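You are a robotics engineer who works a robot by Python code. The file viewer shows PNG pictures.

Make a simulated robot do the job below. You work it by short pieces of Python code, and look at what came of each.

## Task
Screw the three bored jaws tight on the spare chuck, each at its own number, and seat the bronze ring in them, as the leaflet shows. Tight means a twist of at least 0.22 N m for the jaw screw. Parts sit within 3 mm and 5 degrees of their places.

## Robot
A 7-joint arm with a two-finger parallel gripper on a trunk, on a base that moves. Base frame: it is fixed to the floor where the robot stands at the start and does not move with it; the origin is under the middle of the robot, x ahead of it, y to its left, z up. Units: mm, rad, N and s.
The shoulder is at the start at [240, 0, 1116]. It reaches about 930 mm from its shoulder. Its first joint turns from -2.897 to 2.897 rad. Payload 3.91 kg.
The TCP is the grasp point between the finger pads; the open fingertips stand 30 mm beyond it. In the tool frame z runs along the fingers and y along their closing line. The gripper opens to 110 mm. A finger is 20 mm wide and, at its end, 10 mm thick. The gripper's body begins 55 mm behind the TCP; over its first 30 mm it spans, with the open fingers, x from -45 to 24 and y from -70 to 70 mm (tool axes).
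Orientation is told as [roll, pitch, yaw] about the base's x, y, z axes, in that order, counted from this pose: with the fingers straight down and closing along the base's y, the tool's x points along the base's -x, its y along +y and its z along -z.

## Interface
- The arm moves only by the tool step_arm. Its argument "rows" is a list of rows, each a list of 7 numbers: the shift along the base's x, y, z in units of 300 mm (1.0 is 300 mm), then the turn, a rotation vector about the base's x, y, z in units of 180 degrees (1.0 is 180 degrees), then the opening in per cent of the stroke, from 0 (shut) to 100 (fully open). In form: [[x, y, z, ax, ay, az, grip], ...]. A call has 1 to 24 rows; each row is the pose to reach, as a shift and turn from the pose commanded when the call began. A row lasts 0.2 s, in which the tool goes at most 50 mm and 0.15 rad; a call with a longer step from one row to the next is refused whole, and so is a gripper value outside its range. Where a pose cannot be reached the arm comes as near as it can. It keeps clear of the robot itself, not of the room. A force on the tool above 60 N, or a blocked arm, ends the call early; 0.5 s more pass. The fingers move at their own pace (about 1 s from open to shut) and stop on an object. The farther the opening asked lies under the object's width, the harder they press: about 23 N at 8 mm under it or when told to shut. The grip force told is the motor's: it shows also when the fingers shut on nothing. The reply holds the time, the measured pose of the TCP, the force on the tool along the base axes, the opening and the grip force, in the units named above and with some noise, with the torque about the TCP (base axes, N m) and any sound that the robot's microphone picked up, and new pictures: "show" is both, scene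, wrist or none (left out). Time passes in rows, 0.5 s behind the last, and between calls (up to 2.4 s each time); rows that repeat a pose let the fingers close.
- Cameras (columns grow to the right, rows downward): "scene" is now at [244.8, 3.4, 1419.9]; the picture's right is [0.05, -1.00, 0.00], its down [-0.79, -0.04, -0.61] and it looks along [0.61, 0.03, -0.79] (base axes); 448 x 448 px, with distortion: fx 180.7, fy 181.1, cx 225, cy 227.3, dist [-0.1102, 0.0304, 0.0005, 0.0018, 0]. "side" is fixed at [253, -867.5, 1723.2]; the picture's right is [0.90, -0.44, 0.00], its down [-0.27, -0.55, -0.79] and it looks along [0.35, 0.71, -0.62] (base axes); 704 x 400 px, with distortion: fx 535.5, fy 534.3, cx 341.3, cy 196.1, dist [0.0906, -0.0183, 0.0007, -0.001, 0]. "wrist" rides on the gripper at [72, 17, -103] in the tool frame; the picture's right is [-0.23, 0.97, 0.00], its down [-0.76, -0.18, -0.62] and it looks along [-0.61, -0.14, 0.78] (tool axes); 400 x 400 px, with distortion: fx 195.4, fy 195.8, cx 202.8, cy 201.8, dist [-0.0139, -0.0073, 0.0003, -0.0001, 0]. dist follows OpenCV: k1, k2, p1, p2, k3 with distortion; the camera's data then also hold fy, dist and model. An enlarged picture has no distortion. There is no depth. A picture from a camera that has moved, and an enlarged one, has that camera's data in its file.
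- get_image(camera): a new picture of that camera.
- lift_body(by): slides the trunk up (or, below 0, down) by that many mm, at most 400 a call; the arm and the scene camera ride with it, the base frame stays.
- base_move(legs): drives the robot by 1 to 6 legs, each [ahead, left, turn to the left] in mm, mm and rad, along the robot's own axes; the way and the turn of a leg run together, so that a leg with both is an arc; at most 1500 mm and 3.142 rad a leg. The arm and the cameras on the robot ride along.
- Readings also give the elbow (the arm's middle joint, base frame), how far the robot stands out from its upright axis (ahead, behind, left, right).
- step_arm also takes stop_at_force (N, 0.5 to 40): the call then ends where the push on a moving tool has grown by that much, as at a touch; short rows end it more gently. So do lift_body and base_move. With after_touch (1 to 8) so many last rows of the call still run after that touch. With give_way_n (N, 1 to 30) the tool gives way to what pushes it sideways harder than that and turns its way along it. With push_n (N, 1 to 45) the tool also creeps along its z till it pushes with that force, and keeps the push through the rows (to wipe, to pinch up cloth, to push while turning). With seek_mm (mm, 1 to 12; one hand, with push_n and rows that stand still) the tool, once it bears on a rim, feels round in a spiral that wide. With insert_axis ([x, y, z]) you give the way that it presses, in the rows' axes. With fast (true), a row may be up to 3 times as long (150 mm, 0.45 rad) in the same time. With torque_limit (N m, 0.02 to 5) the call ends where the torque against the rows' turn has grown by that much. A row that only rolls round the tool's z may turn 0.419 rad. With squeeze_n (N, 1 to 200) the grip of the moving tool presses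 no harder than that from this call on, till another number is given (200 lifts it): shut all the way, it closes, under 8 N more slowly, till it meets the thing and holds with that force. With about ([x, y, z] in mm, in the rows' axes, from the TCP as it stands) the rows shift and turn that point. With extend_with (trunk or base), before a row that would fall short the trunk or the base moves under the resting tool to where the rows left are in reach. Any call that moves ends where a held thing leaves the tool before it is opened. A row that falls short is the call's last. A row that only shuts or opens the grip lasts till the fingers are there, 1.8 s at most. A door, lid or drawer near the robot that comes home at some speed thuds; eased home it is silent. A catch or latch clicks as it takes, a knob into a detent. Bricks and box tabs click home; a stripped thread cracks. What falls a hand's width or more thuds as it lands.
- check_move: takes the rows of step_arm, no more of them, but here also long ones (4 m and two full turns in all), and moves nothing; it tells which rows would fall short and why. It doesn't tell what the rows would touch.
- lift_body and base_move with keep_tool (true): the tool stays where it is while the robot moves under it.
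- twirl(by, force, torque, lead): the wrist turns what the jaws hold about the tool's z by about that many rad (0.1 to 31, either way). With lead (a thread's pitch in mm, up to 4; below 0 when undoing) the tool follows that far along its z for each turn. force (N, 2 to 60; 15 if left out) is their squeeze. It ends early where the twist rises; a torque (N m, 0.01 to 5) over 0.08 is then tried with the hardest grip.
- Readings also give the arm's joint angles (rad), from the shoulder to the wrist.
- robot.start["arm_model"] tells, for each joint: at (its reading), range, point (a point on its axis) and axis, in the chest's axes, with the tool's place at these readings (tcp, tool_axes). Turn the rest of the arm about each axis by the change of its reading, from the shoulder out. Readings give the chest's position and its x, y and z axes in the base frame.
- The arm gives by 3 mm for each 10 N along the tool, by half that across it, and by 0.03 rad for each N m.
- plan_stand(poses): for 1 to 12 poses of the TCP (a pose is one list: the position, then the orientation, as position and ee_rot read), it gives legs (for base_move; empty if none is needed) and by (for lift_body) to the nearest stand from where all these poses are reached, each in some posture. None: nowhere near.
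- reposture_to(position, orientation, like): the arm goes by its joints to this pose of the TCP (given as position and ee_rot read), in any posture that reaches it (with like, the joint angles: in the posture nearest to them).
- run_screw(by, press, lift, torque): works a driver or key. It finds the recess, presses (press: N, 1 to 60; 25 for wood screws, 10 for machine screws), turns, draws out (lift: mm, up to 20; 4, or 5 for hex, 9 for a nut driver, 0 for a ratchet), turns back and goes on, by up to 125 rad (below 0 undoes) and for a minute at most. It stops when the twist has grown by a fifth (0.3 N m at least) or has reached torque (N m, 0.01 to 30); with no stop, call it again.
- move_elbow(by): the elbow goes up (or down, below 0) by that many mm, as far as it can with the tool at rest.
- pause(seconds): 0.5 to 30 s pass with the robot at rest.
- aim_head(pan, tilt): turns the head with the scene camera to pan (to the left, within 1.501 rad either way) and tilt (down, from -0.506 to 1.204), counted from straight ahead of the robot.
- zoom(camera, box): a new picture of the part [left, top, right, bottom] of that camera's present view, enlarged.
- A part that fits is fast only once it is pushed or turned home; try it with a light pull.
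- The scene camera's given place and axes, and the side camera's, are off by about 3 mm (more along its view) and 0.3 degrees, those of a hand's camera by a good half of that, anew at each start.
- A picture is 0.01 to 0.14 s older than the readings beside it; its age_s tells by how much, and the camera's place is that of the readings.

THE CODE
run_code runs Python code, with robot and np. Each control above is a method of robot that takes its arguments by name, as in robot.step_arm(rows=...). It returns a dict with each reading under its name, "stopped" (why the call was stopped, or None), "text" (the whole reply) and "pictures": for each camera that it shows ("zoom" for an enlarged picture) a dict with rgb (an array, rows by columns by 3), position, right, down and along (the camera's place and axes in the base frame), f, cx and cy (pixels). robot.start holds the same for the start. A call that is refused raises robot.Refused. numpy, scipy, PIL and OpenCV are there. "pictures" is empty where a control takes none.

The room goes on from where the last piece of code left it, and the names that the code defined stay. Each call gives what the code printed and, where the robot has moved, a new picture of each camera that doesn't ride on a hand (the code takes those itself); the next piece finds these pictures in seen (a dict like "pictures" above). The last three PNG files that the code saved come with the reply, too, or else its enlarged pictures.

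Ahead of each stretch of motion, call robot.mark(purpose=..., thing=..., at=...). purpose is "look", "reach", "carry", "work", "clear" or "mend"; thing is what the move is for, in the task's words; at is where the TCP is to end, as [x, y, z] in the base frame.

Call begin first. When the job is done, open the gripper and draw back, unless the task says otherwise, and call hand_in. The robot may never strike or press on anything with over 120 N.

Request:
begin()

```text
The code runs in /workdir/runs/start0.
clock: 0.0
position: [429.1, -239.4, 1218.1]
ee_rot: [0.0, 0.0, 0.001]
force: [-0.4, 0.0, -0.2]
wrist_torque: [-0.02, -0.02, -0.01]
gripper_width: 109.9
grip_force: 0.0
joint angles: [-0.377, 2.068, 0.909, 2.054, 0.799, 1.829, 1.185]
elbow: [537.2, 90.1, 1305.2]
trunk travel left (down, up): [-631.0, 52.0]
robot x, y, heading: [-0.5, -0.8, -0.002]
stands out: [612.0, 340.0, 340.0, 340.0]
chest position: [139.8, -0.0, 1115.5]
chest axes: [[1.0, 0.0, 0.0], [0.0, 1.0, 0.0], [0.0, 0.0, 1.0]]
head pan, tilt: [0.045, 0.913]
at 0 s; pictures: scene, side
```

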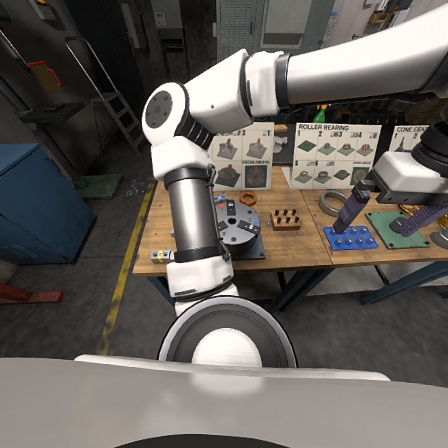

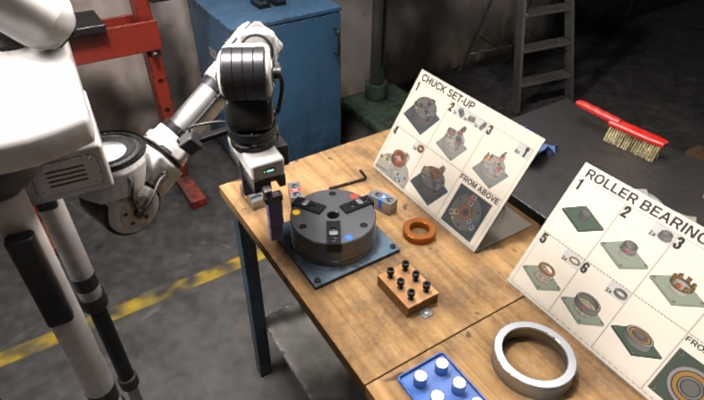

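```python
from PIL import Image
def save(p,name):
    Image.fromarray(p['rgb']).save(name)
print(robot.start.keys())
print(robot.start['arm_model'])
z=robot.zoom(camera='side',box=[370,60,550,260]); save(z['pictures']['zoom'],'a.png')
z=robot.zoom(camera='side',box=[230,150,450,330]); save(z['pictures']['zoom'],'b.png')
z=robot.zoom(camera='scene',box=[200,115,285,200]); save(z['pictures']['zoom'],'c.png')
print({k:(v if k!='rgb' else v.shape) for k,v in z['pictures']['zoom'].items()})
```

```text
dict_keys(['stopped', 'text', 'clock', 'position', 'ee_rot', 'force', 'wrist_torque', 'gripper_width', 'grip_force', 'joint angles', 'elbow', 'trunk travel left (down, up)', 'robot x, y, heading', 'stands out', 'chest position', 'chest axes', 'head pan, tilt', 'pictures', 'arm_model'])
{'at': [-0.37751, 2.06839, 0.90949, 2.05425, 0.79988, 1.82945, 1.18578], 'range': [[-2.86234, 2.86234], [-1.15192, 2.16421], [-2.56563, 2.56563], [0.03491, 2.56563], [-2.86234, 2.86234], [-2.00713, 2.00713], [-3.00197, 3.00197]], 'point': [[100.0, 0.0, 100.0], [100.0, 0.0, 0.0], [188.2, 35.0, 51.5], [394.7, 86.9, 190.9], [378.7, -20.0, 244.1], [289.7, -239.2, 306.8], [289.7, -239.3, 236.8]], 'axis': [[0.0, 0.0, -1.0], [0.3686, -0.9296, 0.0], [0.8169, 0.3239, 0.4773], [0.5765, -0.432, -0.6935], [-0.3633, -0.8958, 0.256], [0.9267, -0.3759, -0.0002], [-0.0002, -0.0001, -1.0]], 'slides': [False, False, False, False, False, False, False], 'tcp': [289.7, -239.3, 101.8], 'tool_axes': [[-1.0, 0.0004, 0.0002], [0.0004, 1.0, -0.0001], [-0.0002, -0.0001, -1.0]]}
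{'position': array([ 244.8,    3.4, 1419.9]), 'right': array([ 0.0454, -0.999 ,  0.    ]), 'down': array([-0.7904, -0.0359, -0.6115]), 'along': array([ 0.6109,  0.0278, -0.7912]), 'f': 892.5, 'cx': 133.2, 'cy': 582.9, 'age_s': 0.049, 'rgb': (448, 448, 3)}
at 0 s; pictures: a.png, b.png, c.png
```

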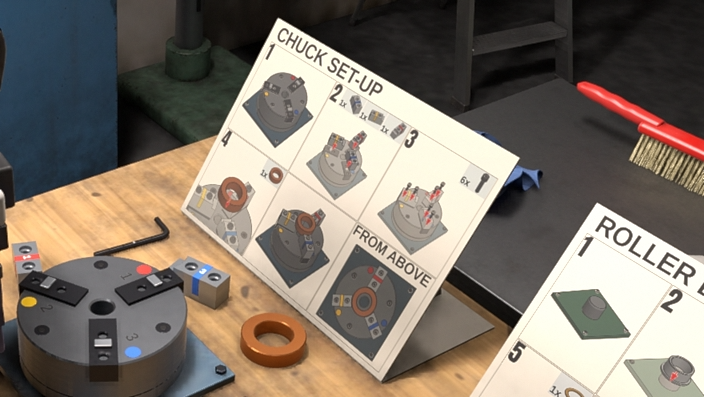

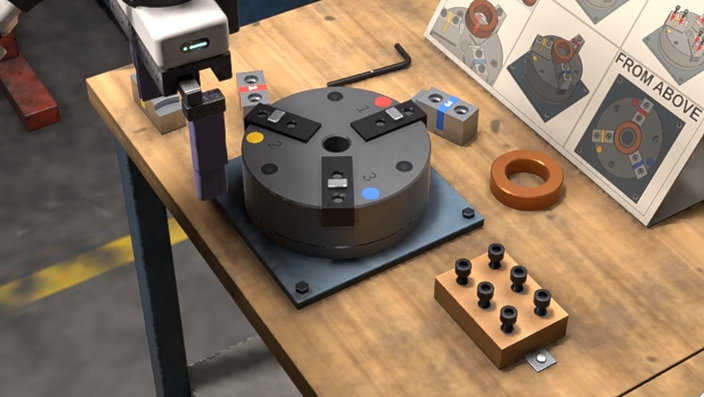

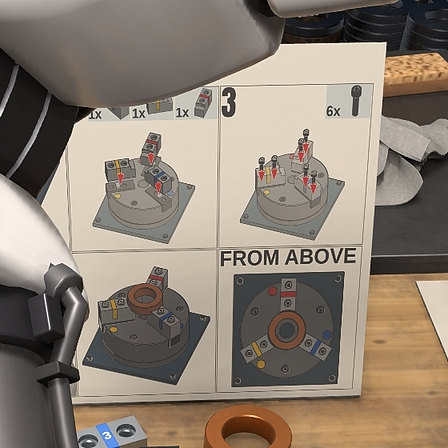

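```python
def zs(cam,box,name=None):
    z=robot.zoom(camera=cam,box=box)['pictures']['zoom']
    if name: save(z,name)
    return z
def mont(ps,name,cols=2,scale=1):
    ims=[Image.fromarray(p['rgb']) for p in ps]
    w=max(i.size[0] for i in ims)*scale;h=max(i.size[1] for i in ims)*scale
    w=int(w);h=int(h)
    rows=(len(ims)+cols-1)//cols
    M=Image.new('RGB',(w*cols,h*rows))
    for k,i in enumerate(ims):
        if scale!=1: i=i.resize((int(i.size[0]*scale),int(i.size[1]*scale)),Image.BICUBIC)
        M.paste(i,((k%cols)*w,(k//cols)*h))
    M.save(name)
mont([zs('scene',b) for b in ([212,130,244,162],[241,130,273,162],[212,160,244,192],[241,160,273,192])],'a.png',scale=1.3)
mont([zs('side',b) for b in ([390,75,470,135],[425,100,505,165],[465,125,545,190],[365,130,445,190])],'b.png')
mont([zs('side',b) for b in ([230,165,320,225],[315,160,405,220],[285,185,385,255],[365,245,455,325])],'c.png')
```

```text
at 0 s; pictures: a.png, b.png, c.png
```

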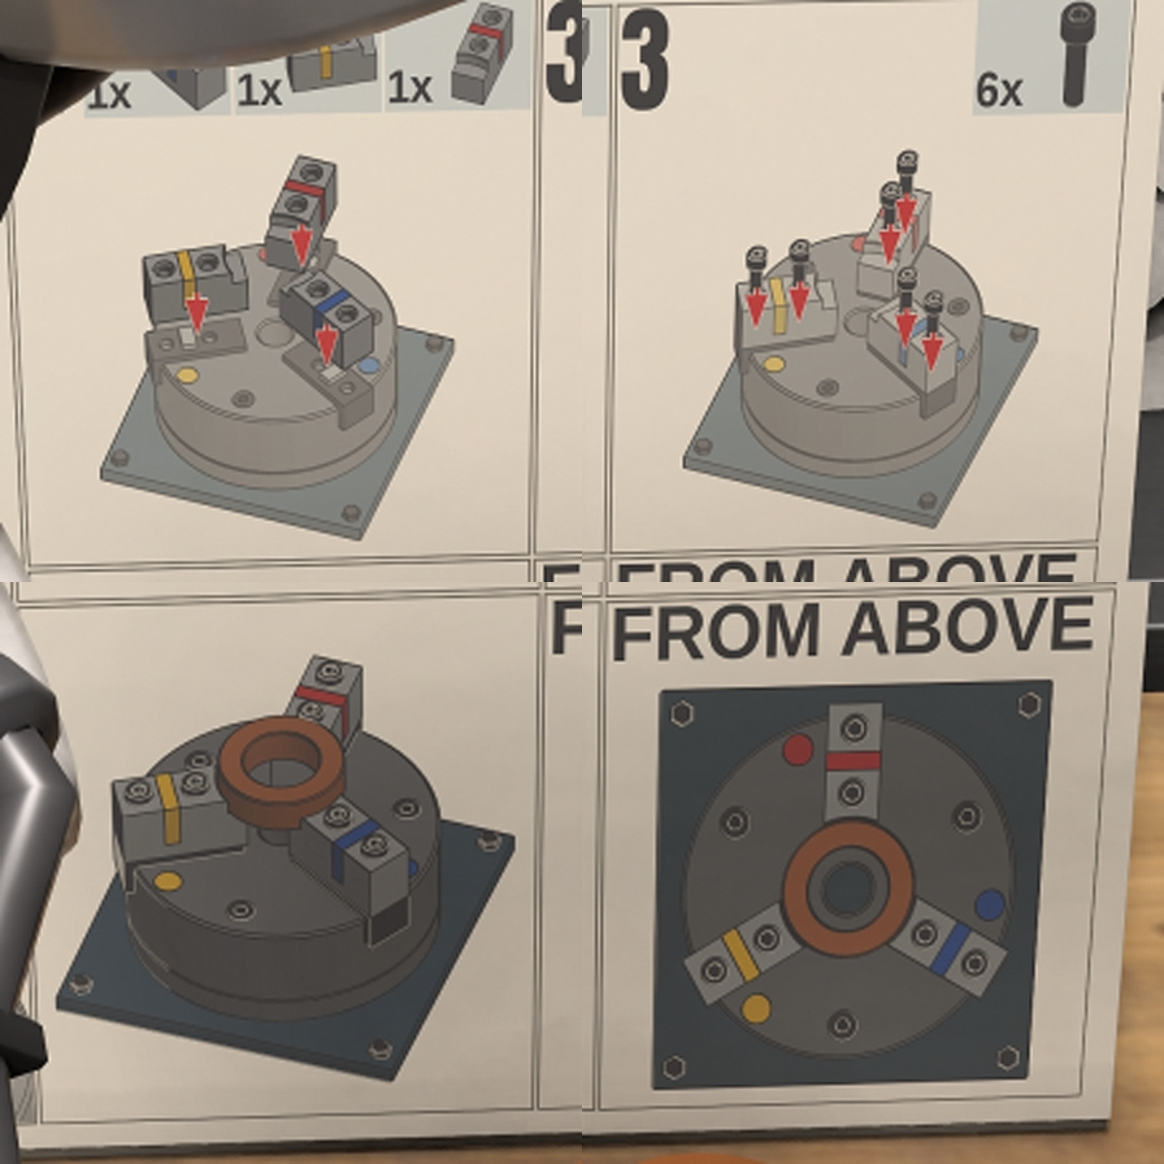

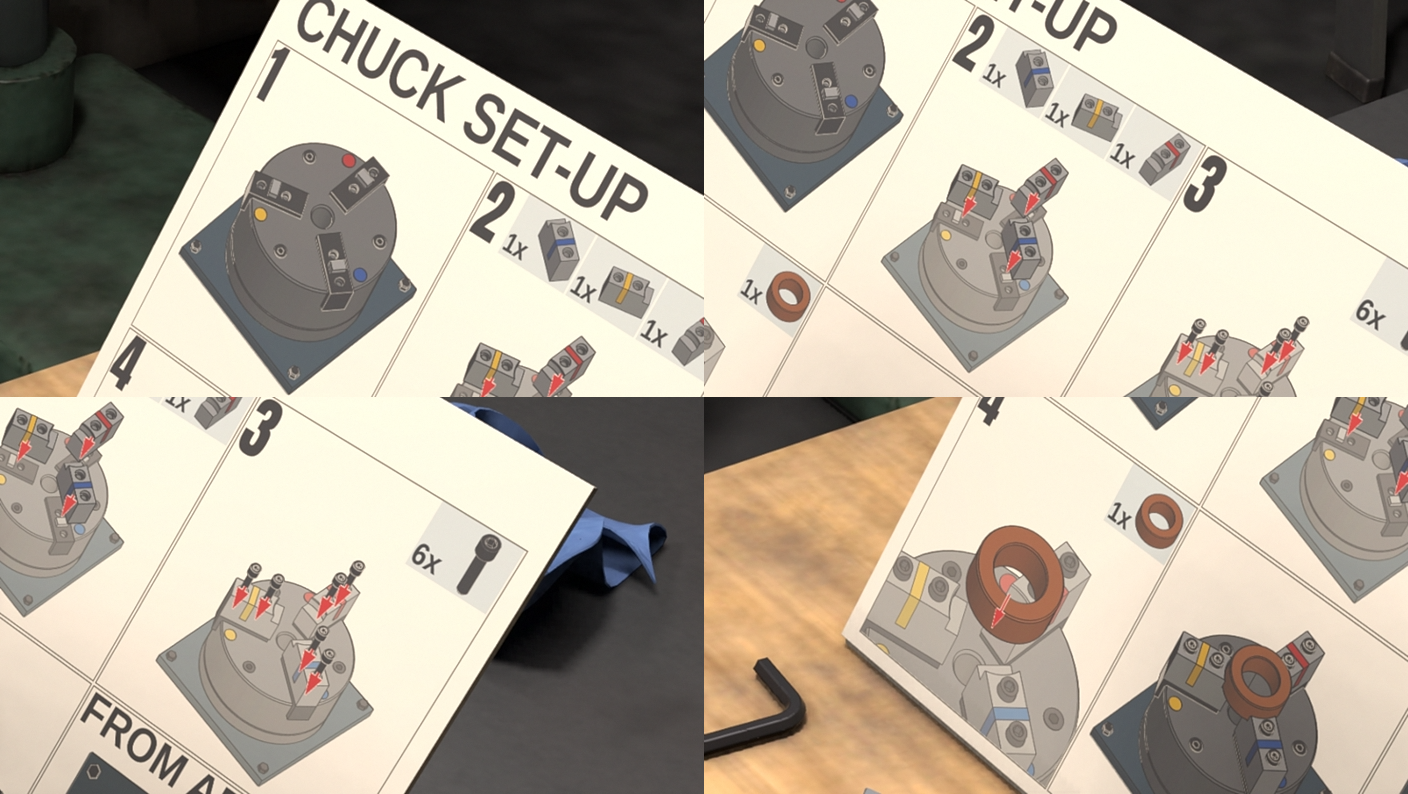

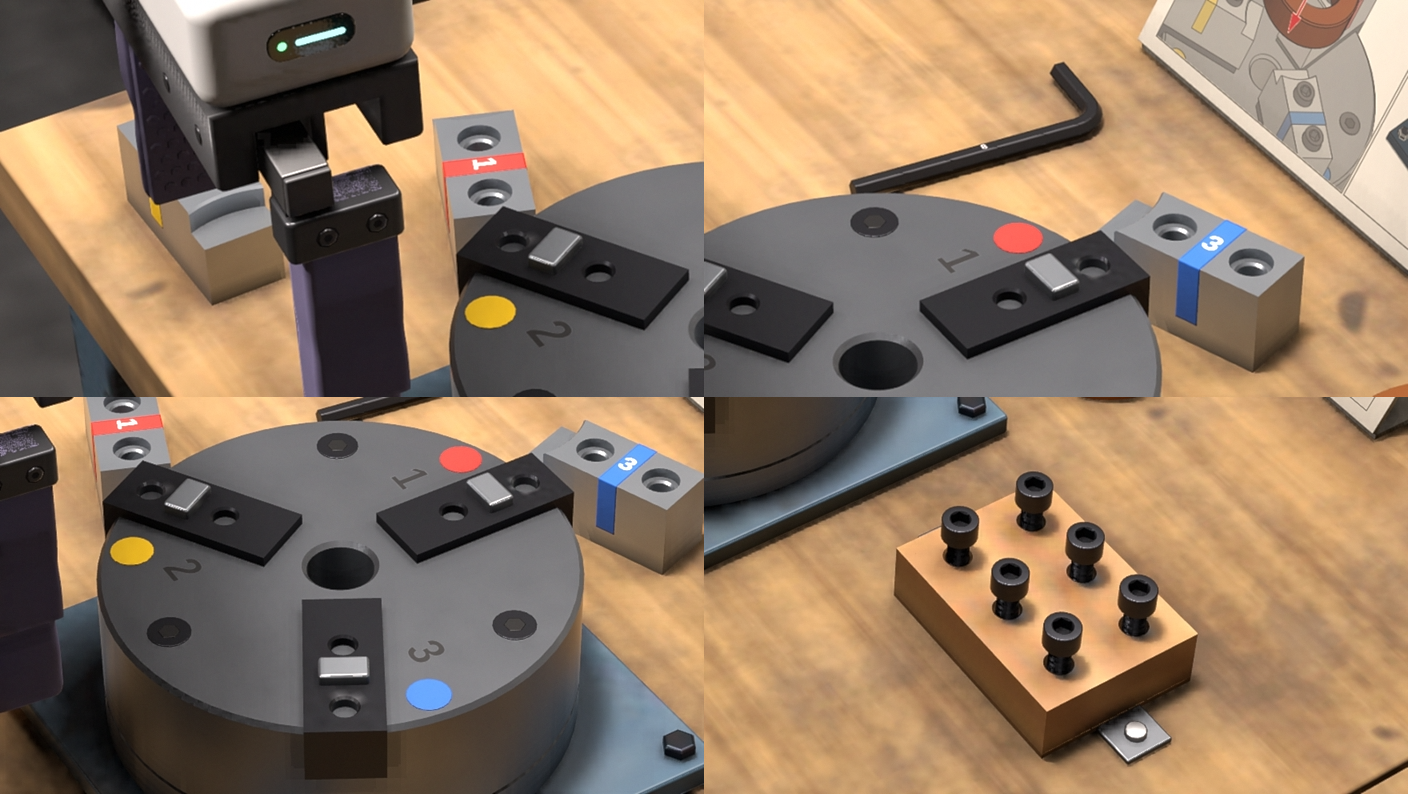

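```python
mont([zs('scene',b) for b in ([205,185,275,255],[255,190,315,250],[140,225,200,285],[205,180,265,240])],'a.png',scale=1.5)
w=robot.get_image(camera='wrist')['pictures']['wrist']; mont([w],'b.png',cols=1,scale=2)
print({k:(v if k!='rgb' else v.shape) for k,v in w.items()})
s=robot.get_image(camera='scene')['pictures']['scene']; mont([s],'c.png',cols=1,scale=2.5)
print({k:(v if k!='rgb' else v.shape) for k,v in s.items()})
s=robot.get_image(camera='side')['pictures']['side']
print({k:(v if k!='rgb' else v.shape) for k,v in s.items()})
```

```text
{'position': array([ 357.5, -222.6, 1321.4]), 'right': array([ 0.2275,  0.9737, -0.0015]), 'down': array([ 0.762 , -0.1771,  0.6229]), 'along': array([ 0.6063, -0.1428, -0.7823]), 'f': 195.4, 'cx': 202.8, 'cy': 201.8, 'fy': 195.8, 'dist': array([-0.0139, -0.0073,  0.0003, -0.0001,  0.    ]), 'model': 'radial', 'age_s': 0.041, 'rgb': (400, 400, 3)}
{'position': array([ 244.8,    3.4, 1419.9]), 'right': array([ 0.0454, -0.999 ,  0.    ]), 'down': array([-0.7904, -0.0359, -0.6115]), 'along': array([ 0.6109,  0.0278, -0.7912]), 'f': 180.7, 'cx': 225.0, 'cy': 227.3, 'fy': 181.1, 'dist': array([-0.1102,  0.0304,  0.0005,  0.0018,  0.    ]), 'model': 'radial', 'age_s': 0.049, 'rgb': (448, 448, 3)}
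{'position': array([ 253. , -867.5, 1723.2]), 'right': array([ 0.8956, -0.4449,  0.    ]), 'down': array([-0.2741, -0.5519, -0.7876]), 'along': array([ 0.3504,  0.7054, -0.6162]), 'f': 535.5, 'cx': 341.3, 'cy': 196.1, 'fy': 534.3, 'dist': array([ 0.0906, -0.0183,  0.0007, -0.001 ,  0.    ]), 'model': 'radial', 'age_s': 0.042, 'rgb': (400, 704, 3)}
at 0 s; pictures: a.png, b.png, c.png
```

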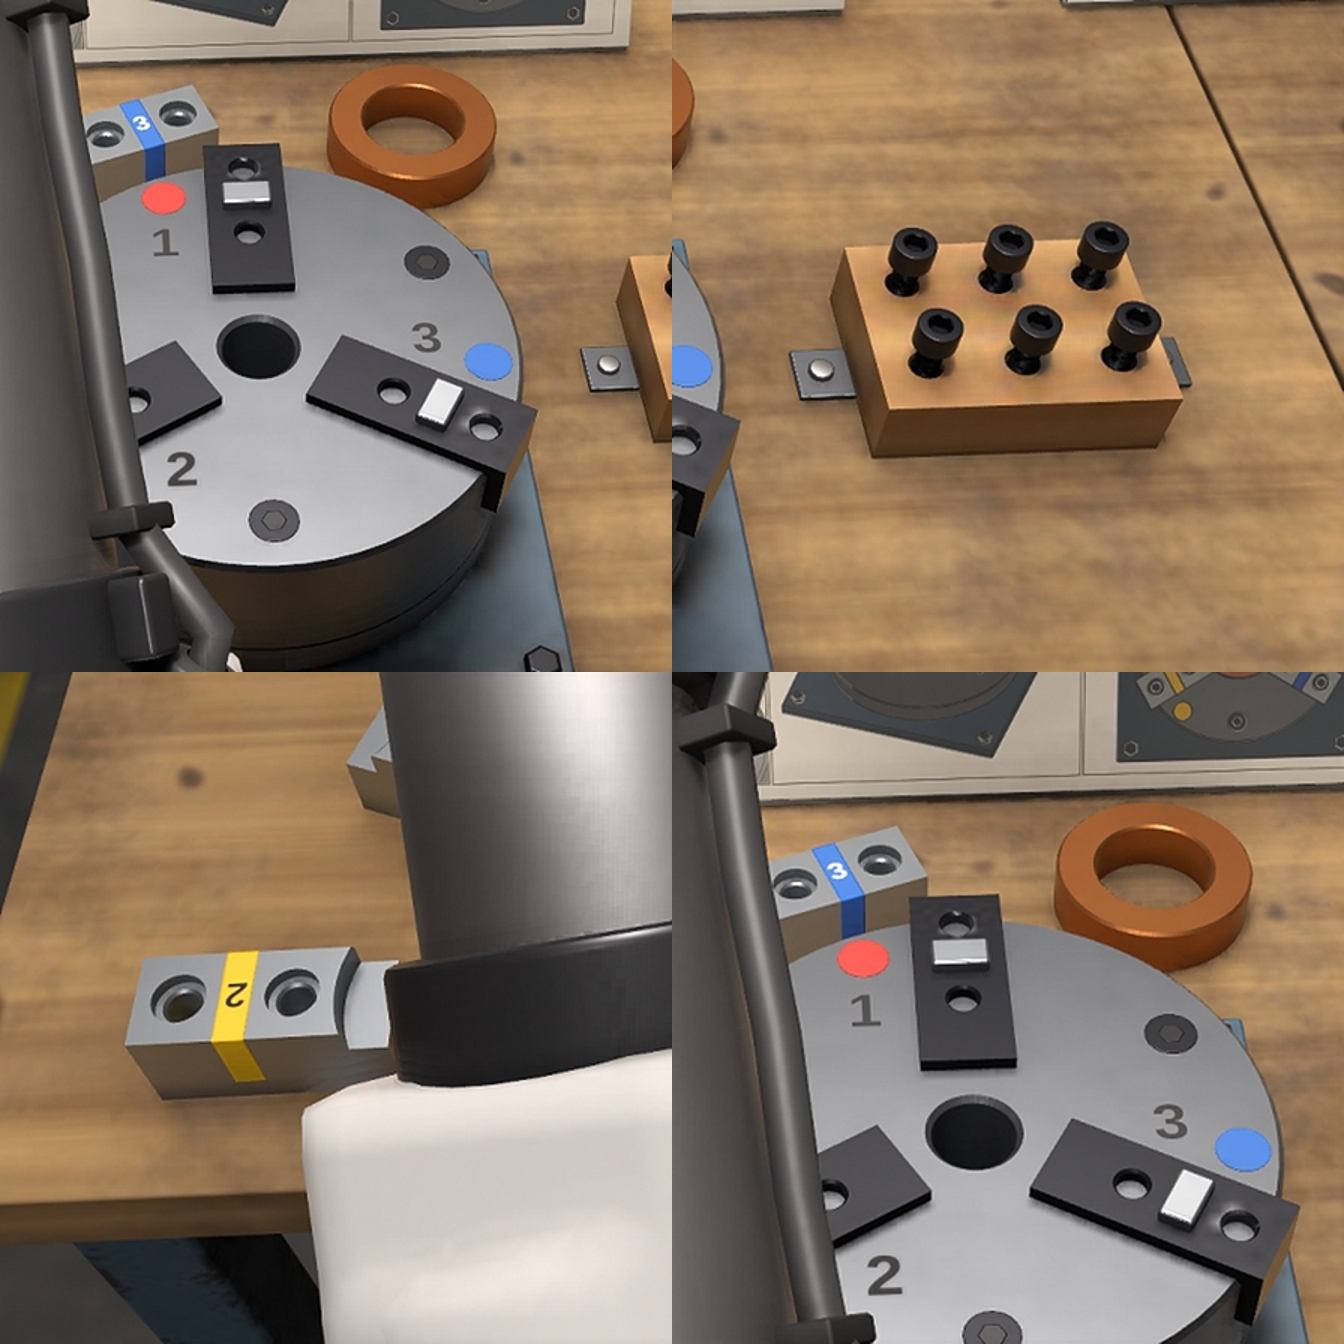

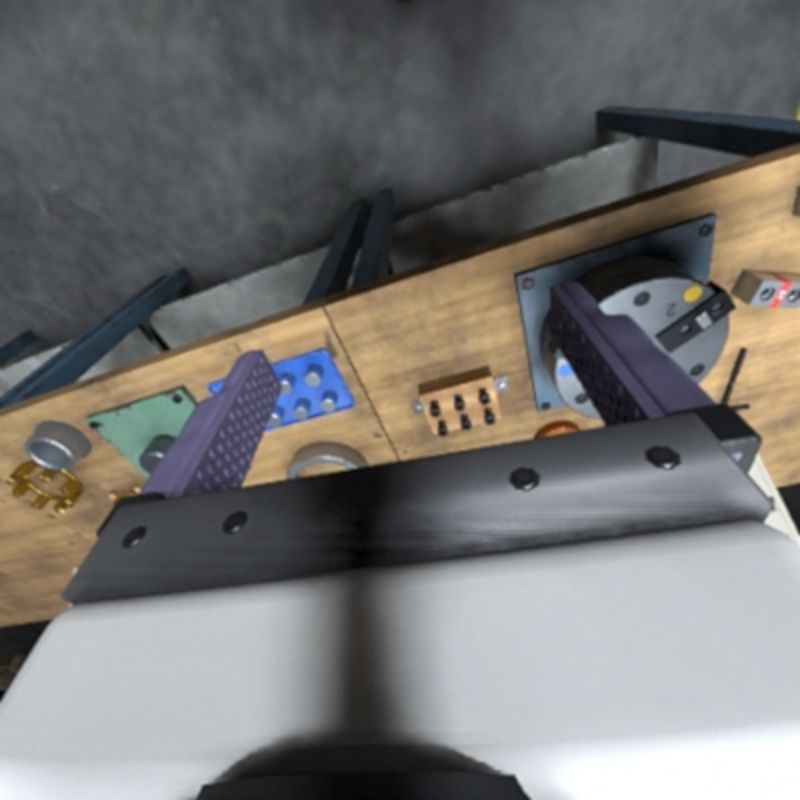

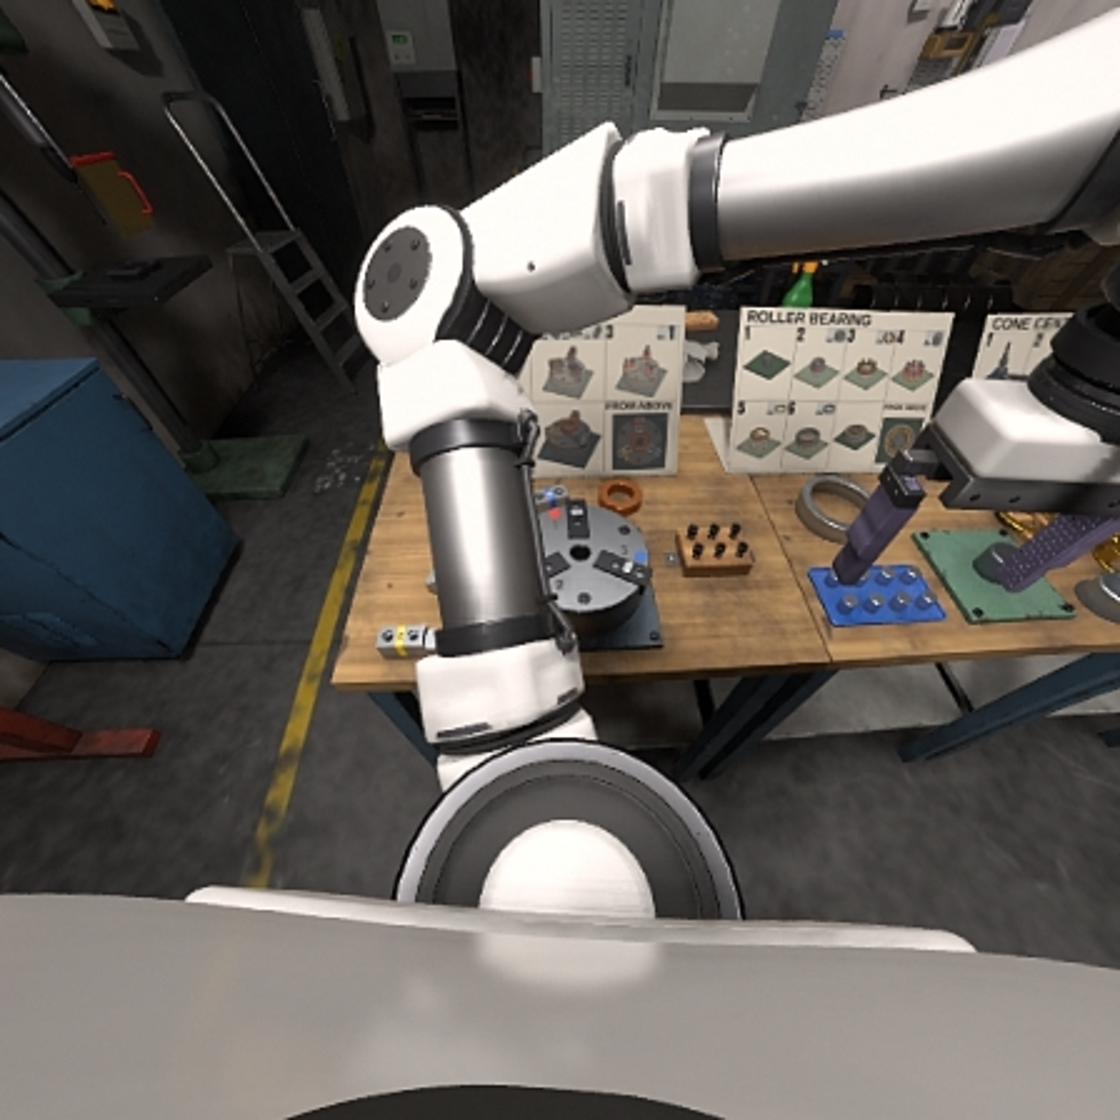

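```python
import cv2
from PIL import ImageDraw
from scipy.spatial.transform import Rotation as Rot
from scipy.optimize import least_squares
np.set_printoptions(precision=2,suppress=True,linewidth=160)
def camR(p):
    R=np.array([p['right'],p['down'],p['along']],float)
    u,s,vt=np.linalg.svd(R); return u@vt
def ray(p,u,v):
    fy=p.get('fy',p['f'])
    x=(u-p['cx'])/p['f'];y=(v-p['cy'])/fy
    if 'dist' in p and p['dist'] is not None:
        K=np.array([[p['f'],0,p['cx']],[0,fy,p['cy']],[0,0,1.]])
        x,y=cv2.undistortPointsIter(np.array([[[u,v]]],float),K,np.array(p['dist']),None,None,(3,100,1e-9)).ravel()
    d=camR(p).T@np.array([x,y,1.]);return np.array(p['position'],float),d/np.linalg.norm(d)
def proj(p,X):
    X=np.atleast_2d(np.array(X,float))
    c=(X-p['position'])@camR(p).T
    x=c[:,0]/c[:,2];y=c[:,1]/c[:,2]
    if 'dist' in p and p['dist'] is not None:
        k1,k2,p1,p2,k3=p['dist'];r2=x*x+y*y;g=1+k1*r2+k2*r2**2+k3*r2**3
        x,y=x*g+2*p1*x*y+p2*(r2+2*x*x),y*g+p1*(r2+2*y*y)+2*p2*x*y
    return np.c_[p['f']*x+p['cx'],p.get('fy',p['f'])*y+p['cy']]
def onz(p,u,v,z):
    o,d=ray(p,u,v);return o+d*(z-o[2])/d[2]
def tri(*obs):
    A=np.zeros((3,3));b=np.zeros(3);rs=[ray(*o) for o in obs]
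    for o,d in rs:
        M=np.eye(3)-np.outer(d,d);A+=M;b+=M@o
    X=np.linalg.solve(A,b)
    return X,max(np.linalg.norm(np.cross(X-o,d)) for o,d in rs)
def grid(p,name,scale=2,step=50,pts=None,lines=None):
    im=Image.fromarray(p['rgb']);im=im.resize((int(im.size[0]*scale),int(im.size[1]*scale)),Image.BICUBIC)
    d=ImageDraw.Draw(im)
    f=lambda q:((q[0]+.5)*scale-.5,(q[1]+.5)*scale-.5)
    if pts is not None:
        for q in proj(p,pts):
            x,y=f(q);d.line([x-4,y,x+4,y],fill=(0,255,0));d.line([x,y-4,x,y+4],fill=(0,255,0))
    if lines is not None:
        for L in lines:
            d.line([f(q) for q in proj(p,L)],fill=(0,255,0))
    if name: im.save(name)
    return im
S0=zs('scene',[205,190,270,255]); D0=zs('side',[280,175,400,245])
grid(S0,'a.png',2);grid(D0,'b.png',2)
print(S0['rgb'].shape,D0['rgb'].shape)
```

```text
(448, 448, 3) (397, 704, 3)
at 0 s; pictures: a.png, b.png
```

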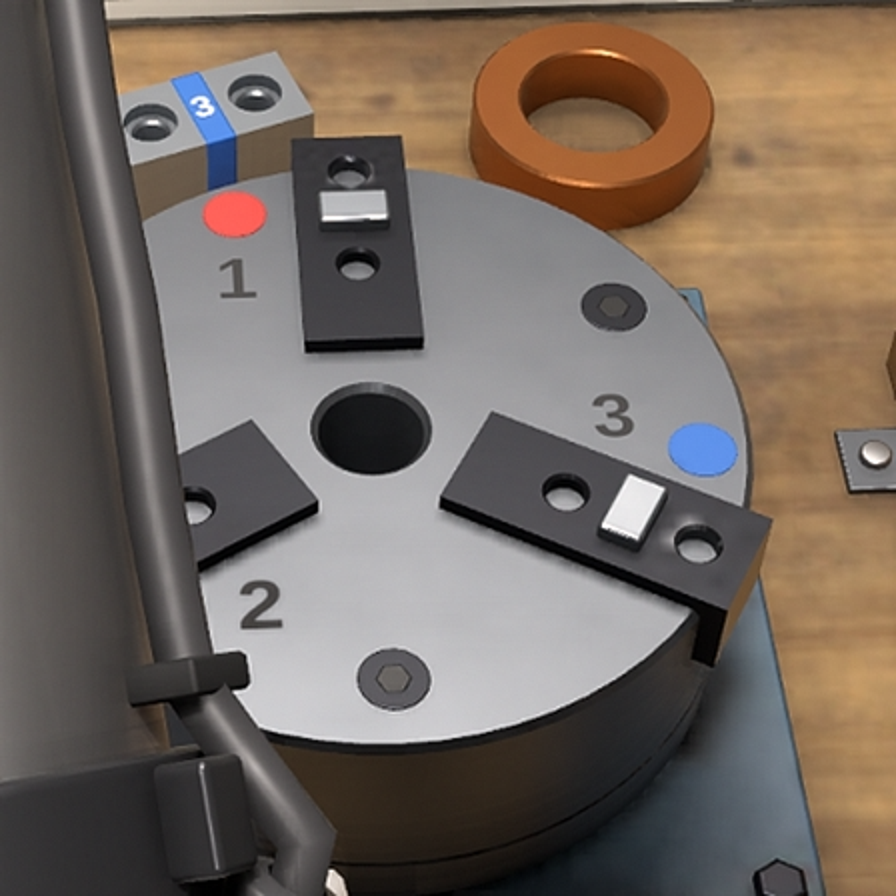

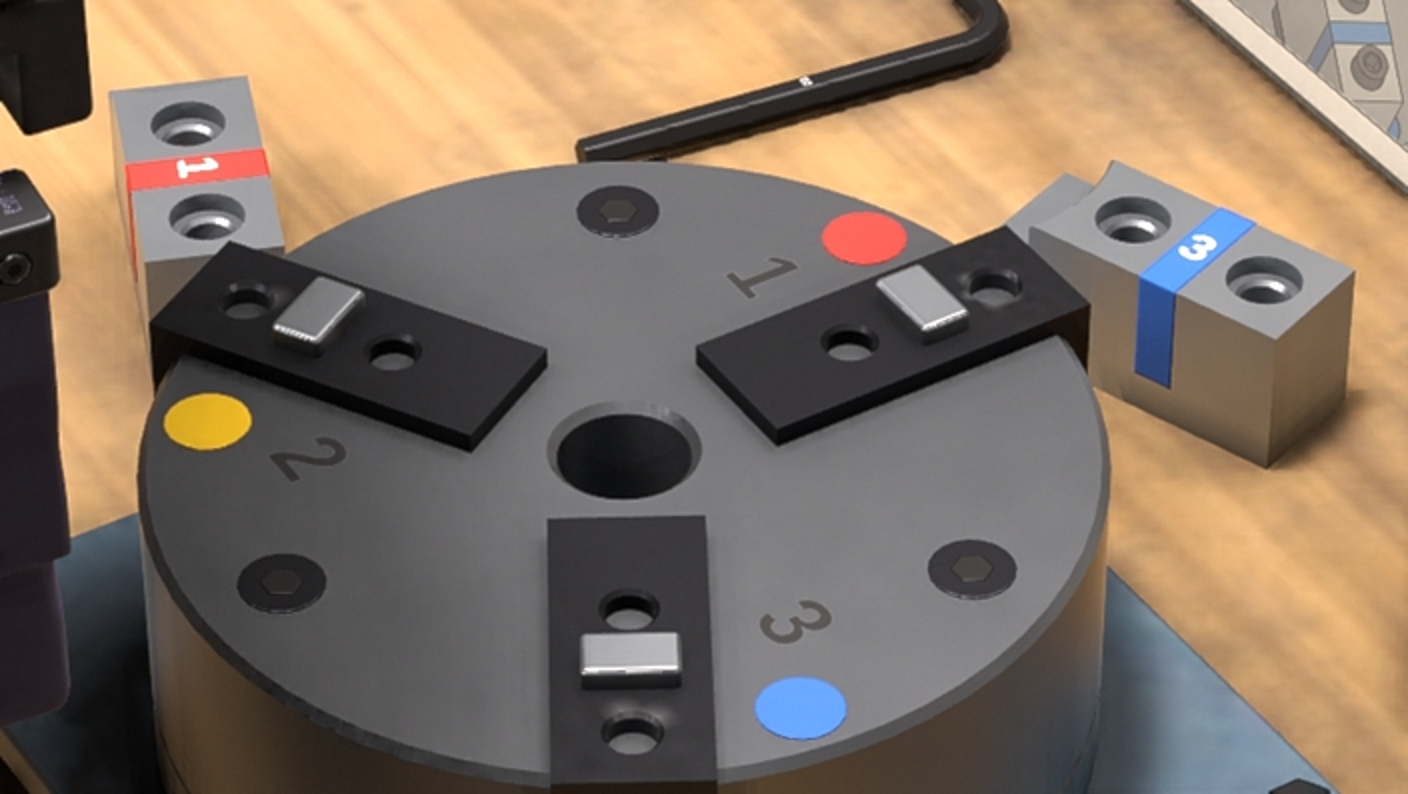

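```python
def h(p,u,v,s=2): return (p,(u+.5)/s-.5,(v+.5)/s-.5)
pairs={'red':((235,214),(864,237)),'blue':((702.5,449),(801,708)),'boltR':((613.5,306.5),(972,568.5)),'boltF':((393.5,678.5),(281.5,582)),
'centre':((371,427),(625,449)),
'm1_inL':((304,341),(696,348)),'m1_inR':((423,338),(778,429)),'m1_outL':((292,139),(1007,226)),'m1_outR':((402,136),(1090,303)),
'm3_a':((492,412),(706,516)),'m3_b':((440,496),(547,519)),'m1_h1':((357.5,263),(850,342)),'m1_h2':((349,170),(995,286)),'m3_h1':((566,491),(629,608)),'m3_h2':((699,543),(632,732)),
'm2_a':((252,421),(546,349)),'m2_b':((318,502),(471,437)),
'j3_h2':((254,93),(1264,279)),'j3_h1':((150,123),(1133,219)),'j3_c':((276,52),(1355,270)),'j3_d':((313,114),(1273,338))}
P={}
for k,(a,b) in pairs.items():
    X,e=tri(h(S0,*a),h(D0,*b));P[k]=X;print(k,X,round(e,2))
D1=zs('side',[225,160,325,230]);grid(D1,'a.png',2)
D2=zs('side',[360,205,460,325]);grid(D2,'b.png',2)
S2=zs('scene',[260,195,310,245]);grid(S2,'c.png',2)
```

```text
red [737.04  37.2  921.17] 0.4
blue [657.25 -89.49 920.86] 0.29
boltR [706.63 -68.17 921.02] 0.4
boltF [581.07 -10.1  921.16] 0.07
centre [660.85  -2.9  920.61] 0.17
m1_inL [686.42  15.73 924.73] 0.05
m1_inR [689.29 -16.06 924.94] 0.45
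m1_outL [763.71  22.23 925.34] 0.42
m1_outR [766.34  -9.27 925.63] 0.61
m3_a [663.77 -34.34 925.28] 0.38
m3_b [634.76 -20.9  925.45] 0.17
m1_h1 [715.49   2.18 925.41] 0.31
m1_h2 [751.79   5.49 925.21] 0.28
m3_h1 [637.63 -52.97 925.78] 0.21
m3_h2 [622.42 -85.85 925.87] 0.21
m2_a [657.53  28.26 925.53] 0.29
m2_b [632.03  10.11 924.74] 0.23
j3_h2 [839.59  37.42 873.03] 0.66
j3_h1 [824.08  69.89 873.01] 0.6
j3_c [859.76  31.23 872.84] 0.72
j3_d [830.48  18.02 873.22] 0.68
at 0 s; pictures: a.png, b.png, c.png
```

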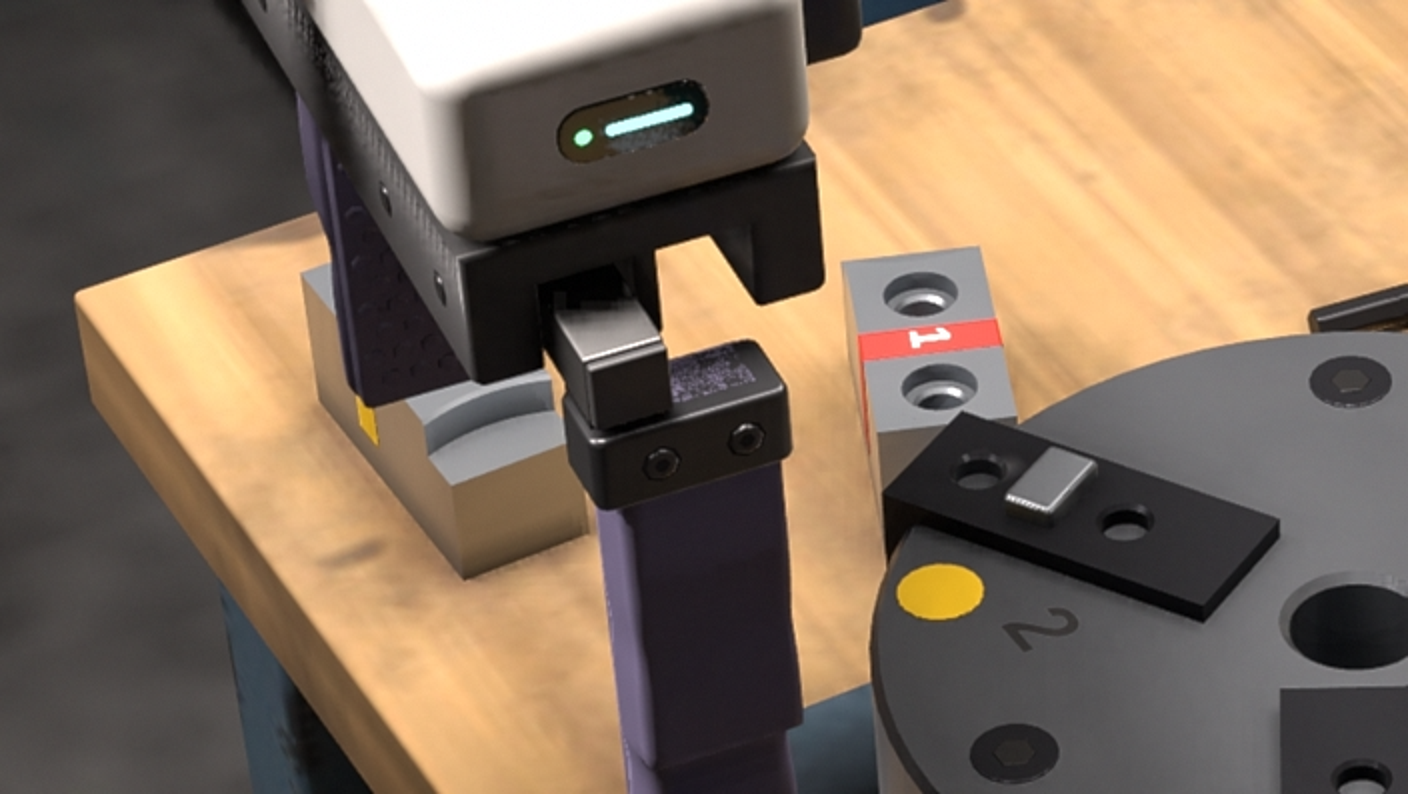

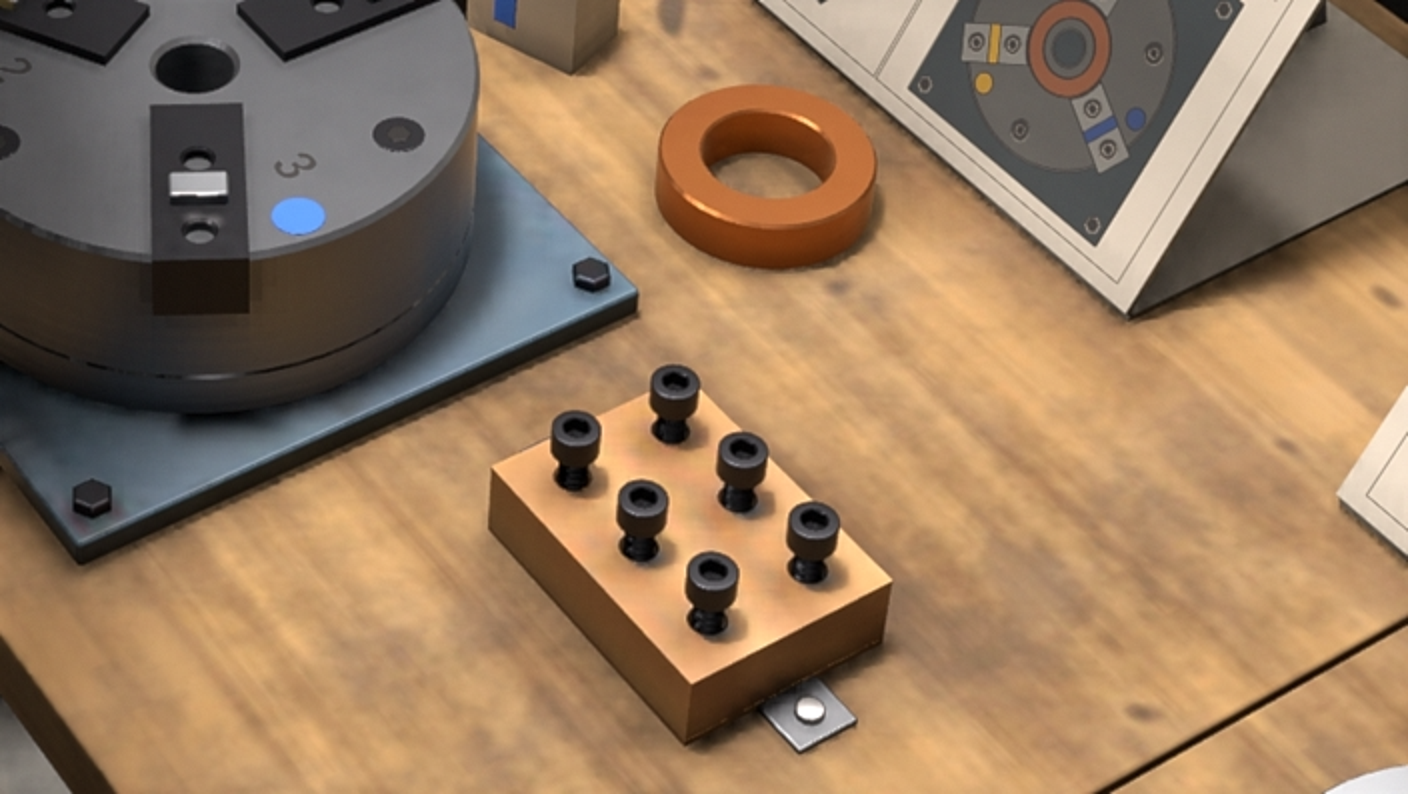

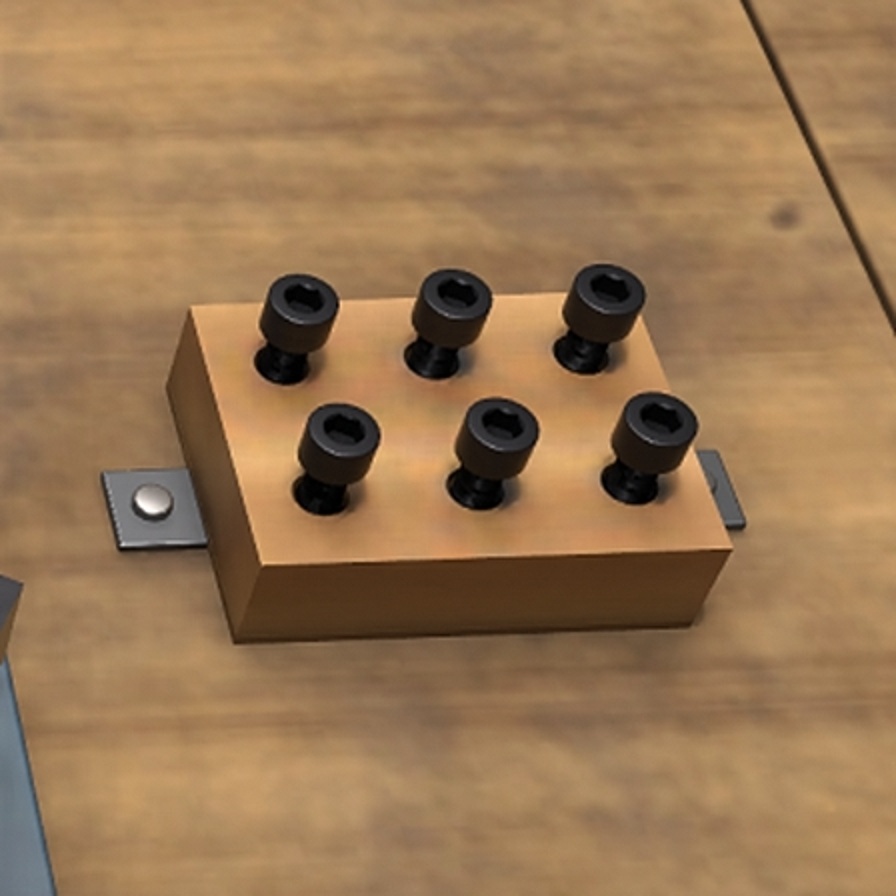

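```python
pairs={'s0':((302,298),(675,379)),'s1':((456,292),(743,447)),'s2':((607,287),(814,518)),'s3':((343,429),(576,426)),'s4':((501,422),(643,494)),'s5':((660,416),(713,568)),
'b_fl':((262,564),(491,468)),'b_fr':((732,548),(693,683)),'b_frb':((692,625),(686,742)),'b_flb':((234,642),(489,526)),'b_bl':((191,305),(699,382))}
for k,(a,b) in pairs.items():
    X,e=tri(h(S2,*a),h(D2,*b));P[k]=X;print(k,X,round(e,2))
S1=zs('scene',[145,235,190,280]);grid(S1,'a.png',2)
D3=zs('side',[320,155,410,225]);grid(D3,'b.png',2)
W=robot.get_image(camera='wrist')['pictures']['wrist']
W1=zs('wrist',[320,110,400,210]);grid(W1,'c.png',2)
```

```text
s0 [ 748.   -184.3   888.39] 0.91
s1 [ 751.38 -220.33  888.47] 0.85
s2 [ 755.05 -256.    887.97] 0.85
s3 [ 707.99 -188.19  888.43] 0.79
s4 [ 711.51 -223.83  888.8 ] 0.91
s5 [ 714.95 -259.99  888.6 ] 0.79
b_fl [ 686.55 -172.71  864.88] 0.29
b_fr [ 697.   -280.11  864.86] 1.03
b_frb [ 696.66 -280.18  836.62] 1.36
b_flb [ 686.83 -172.46  835.9 ] 0.94
b_bl [ 770.74 -166.68  860.78] 1.09
at 0 s; pictures: a.png, b.png, c.png
```

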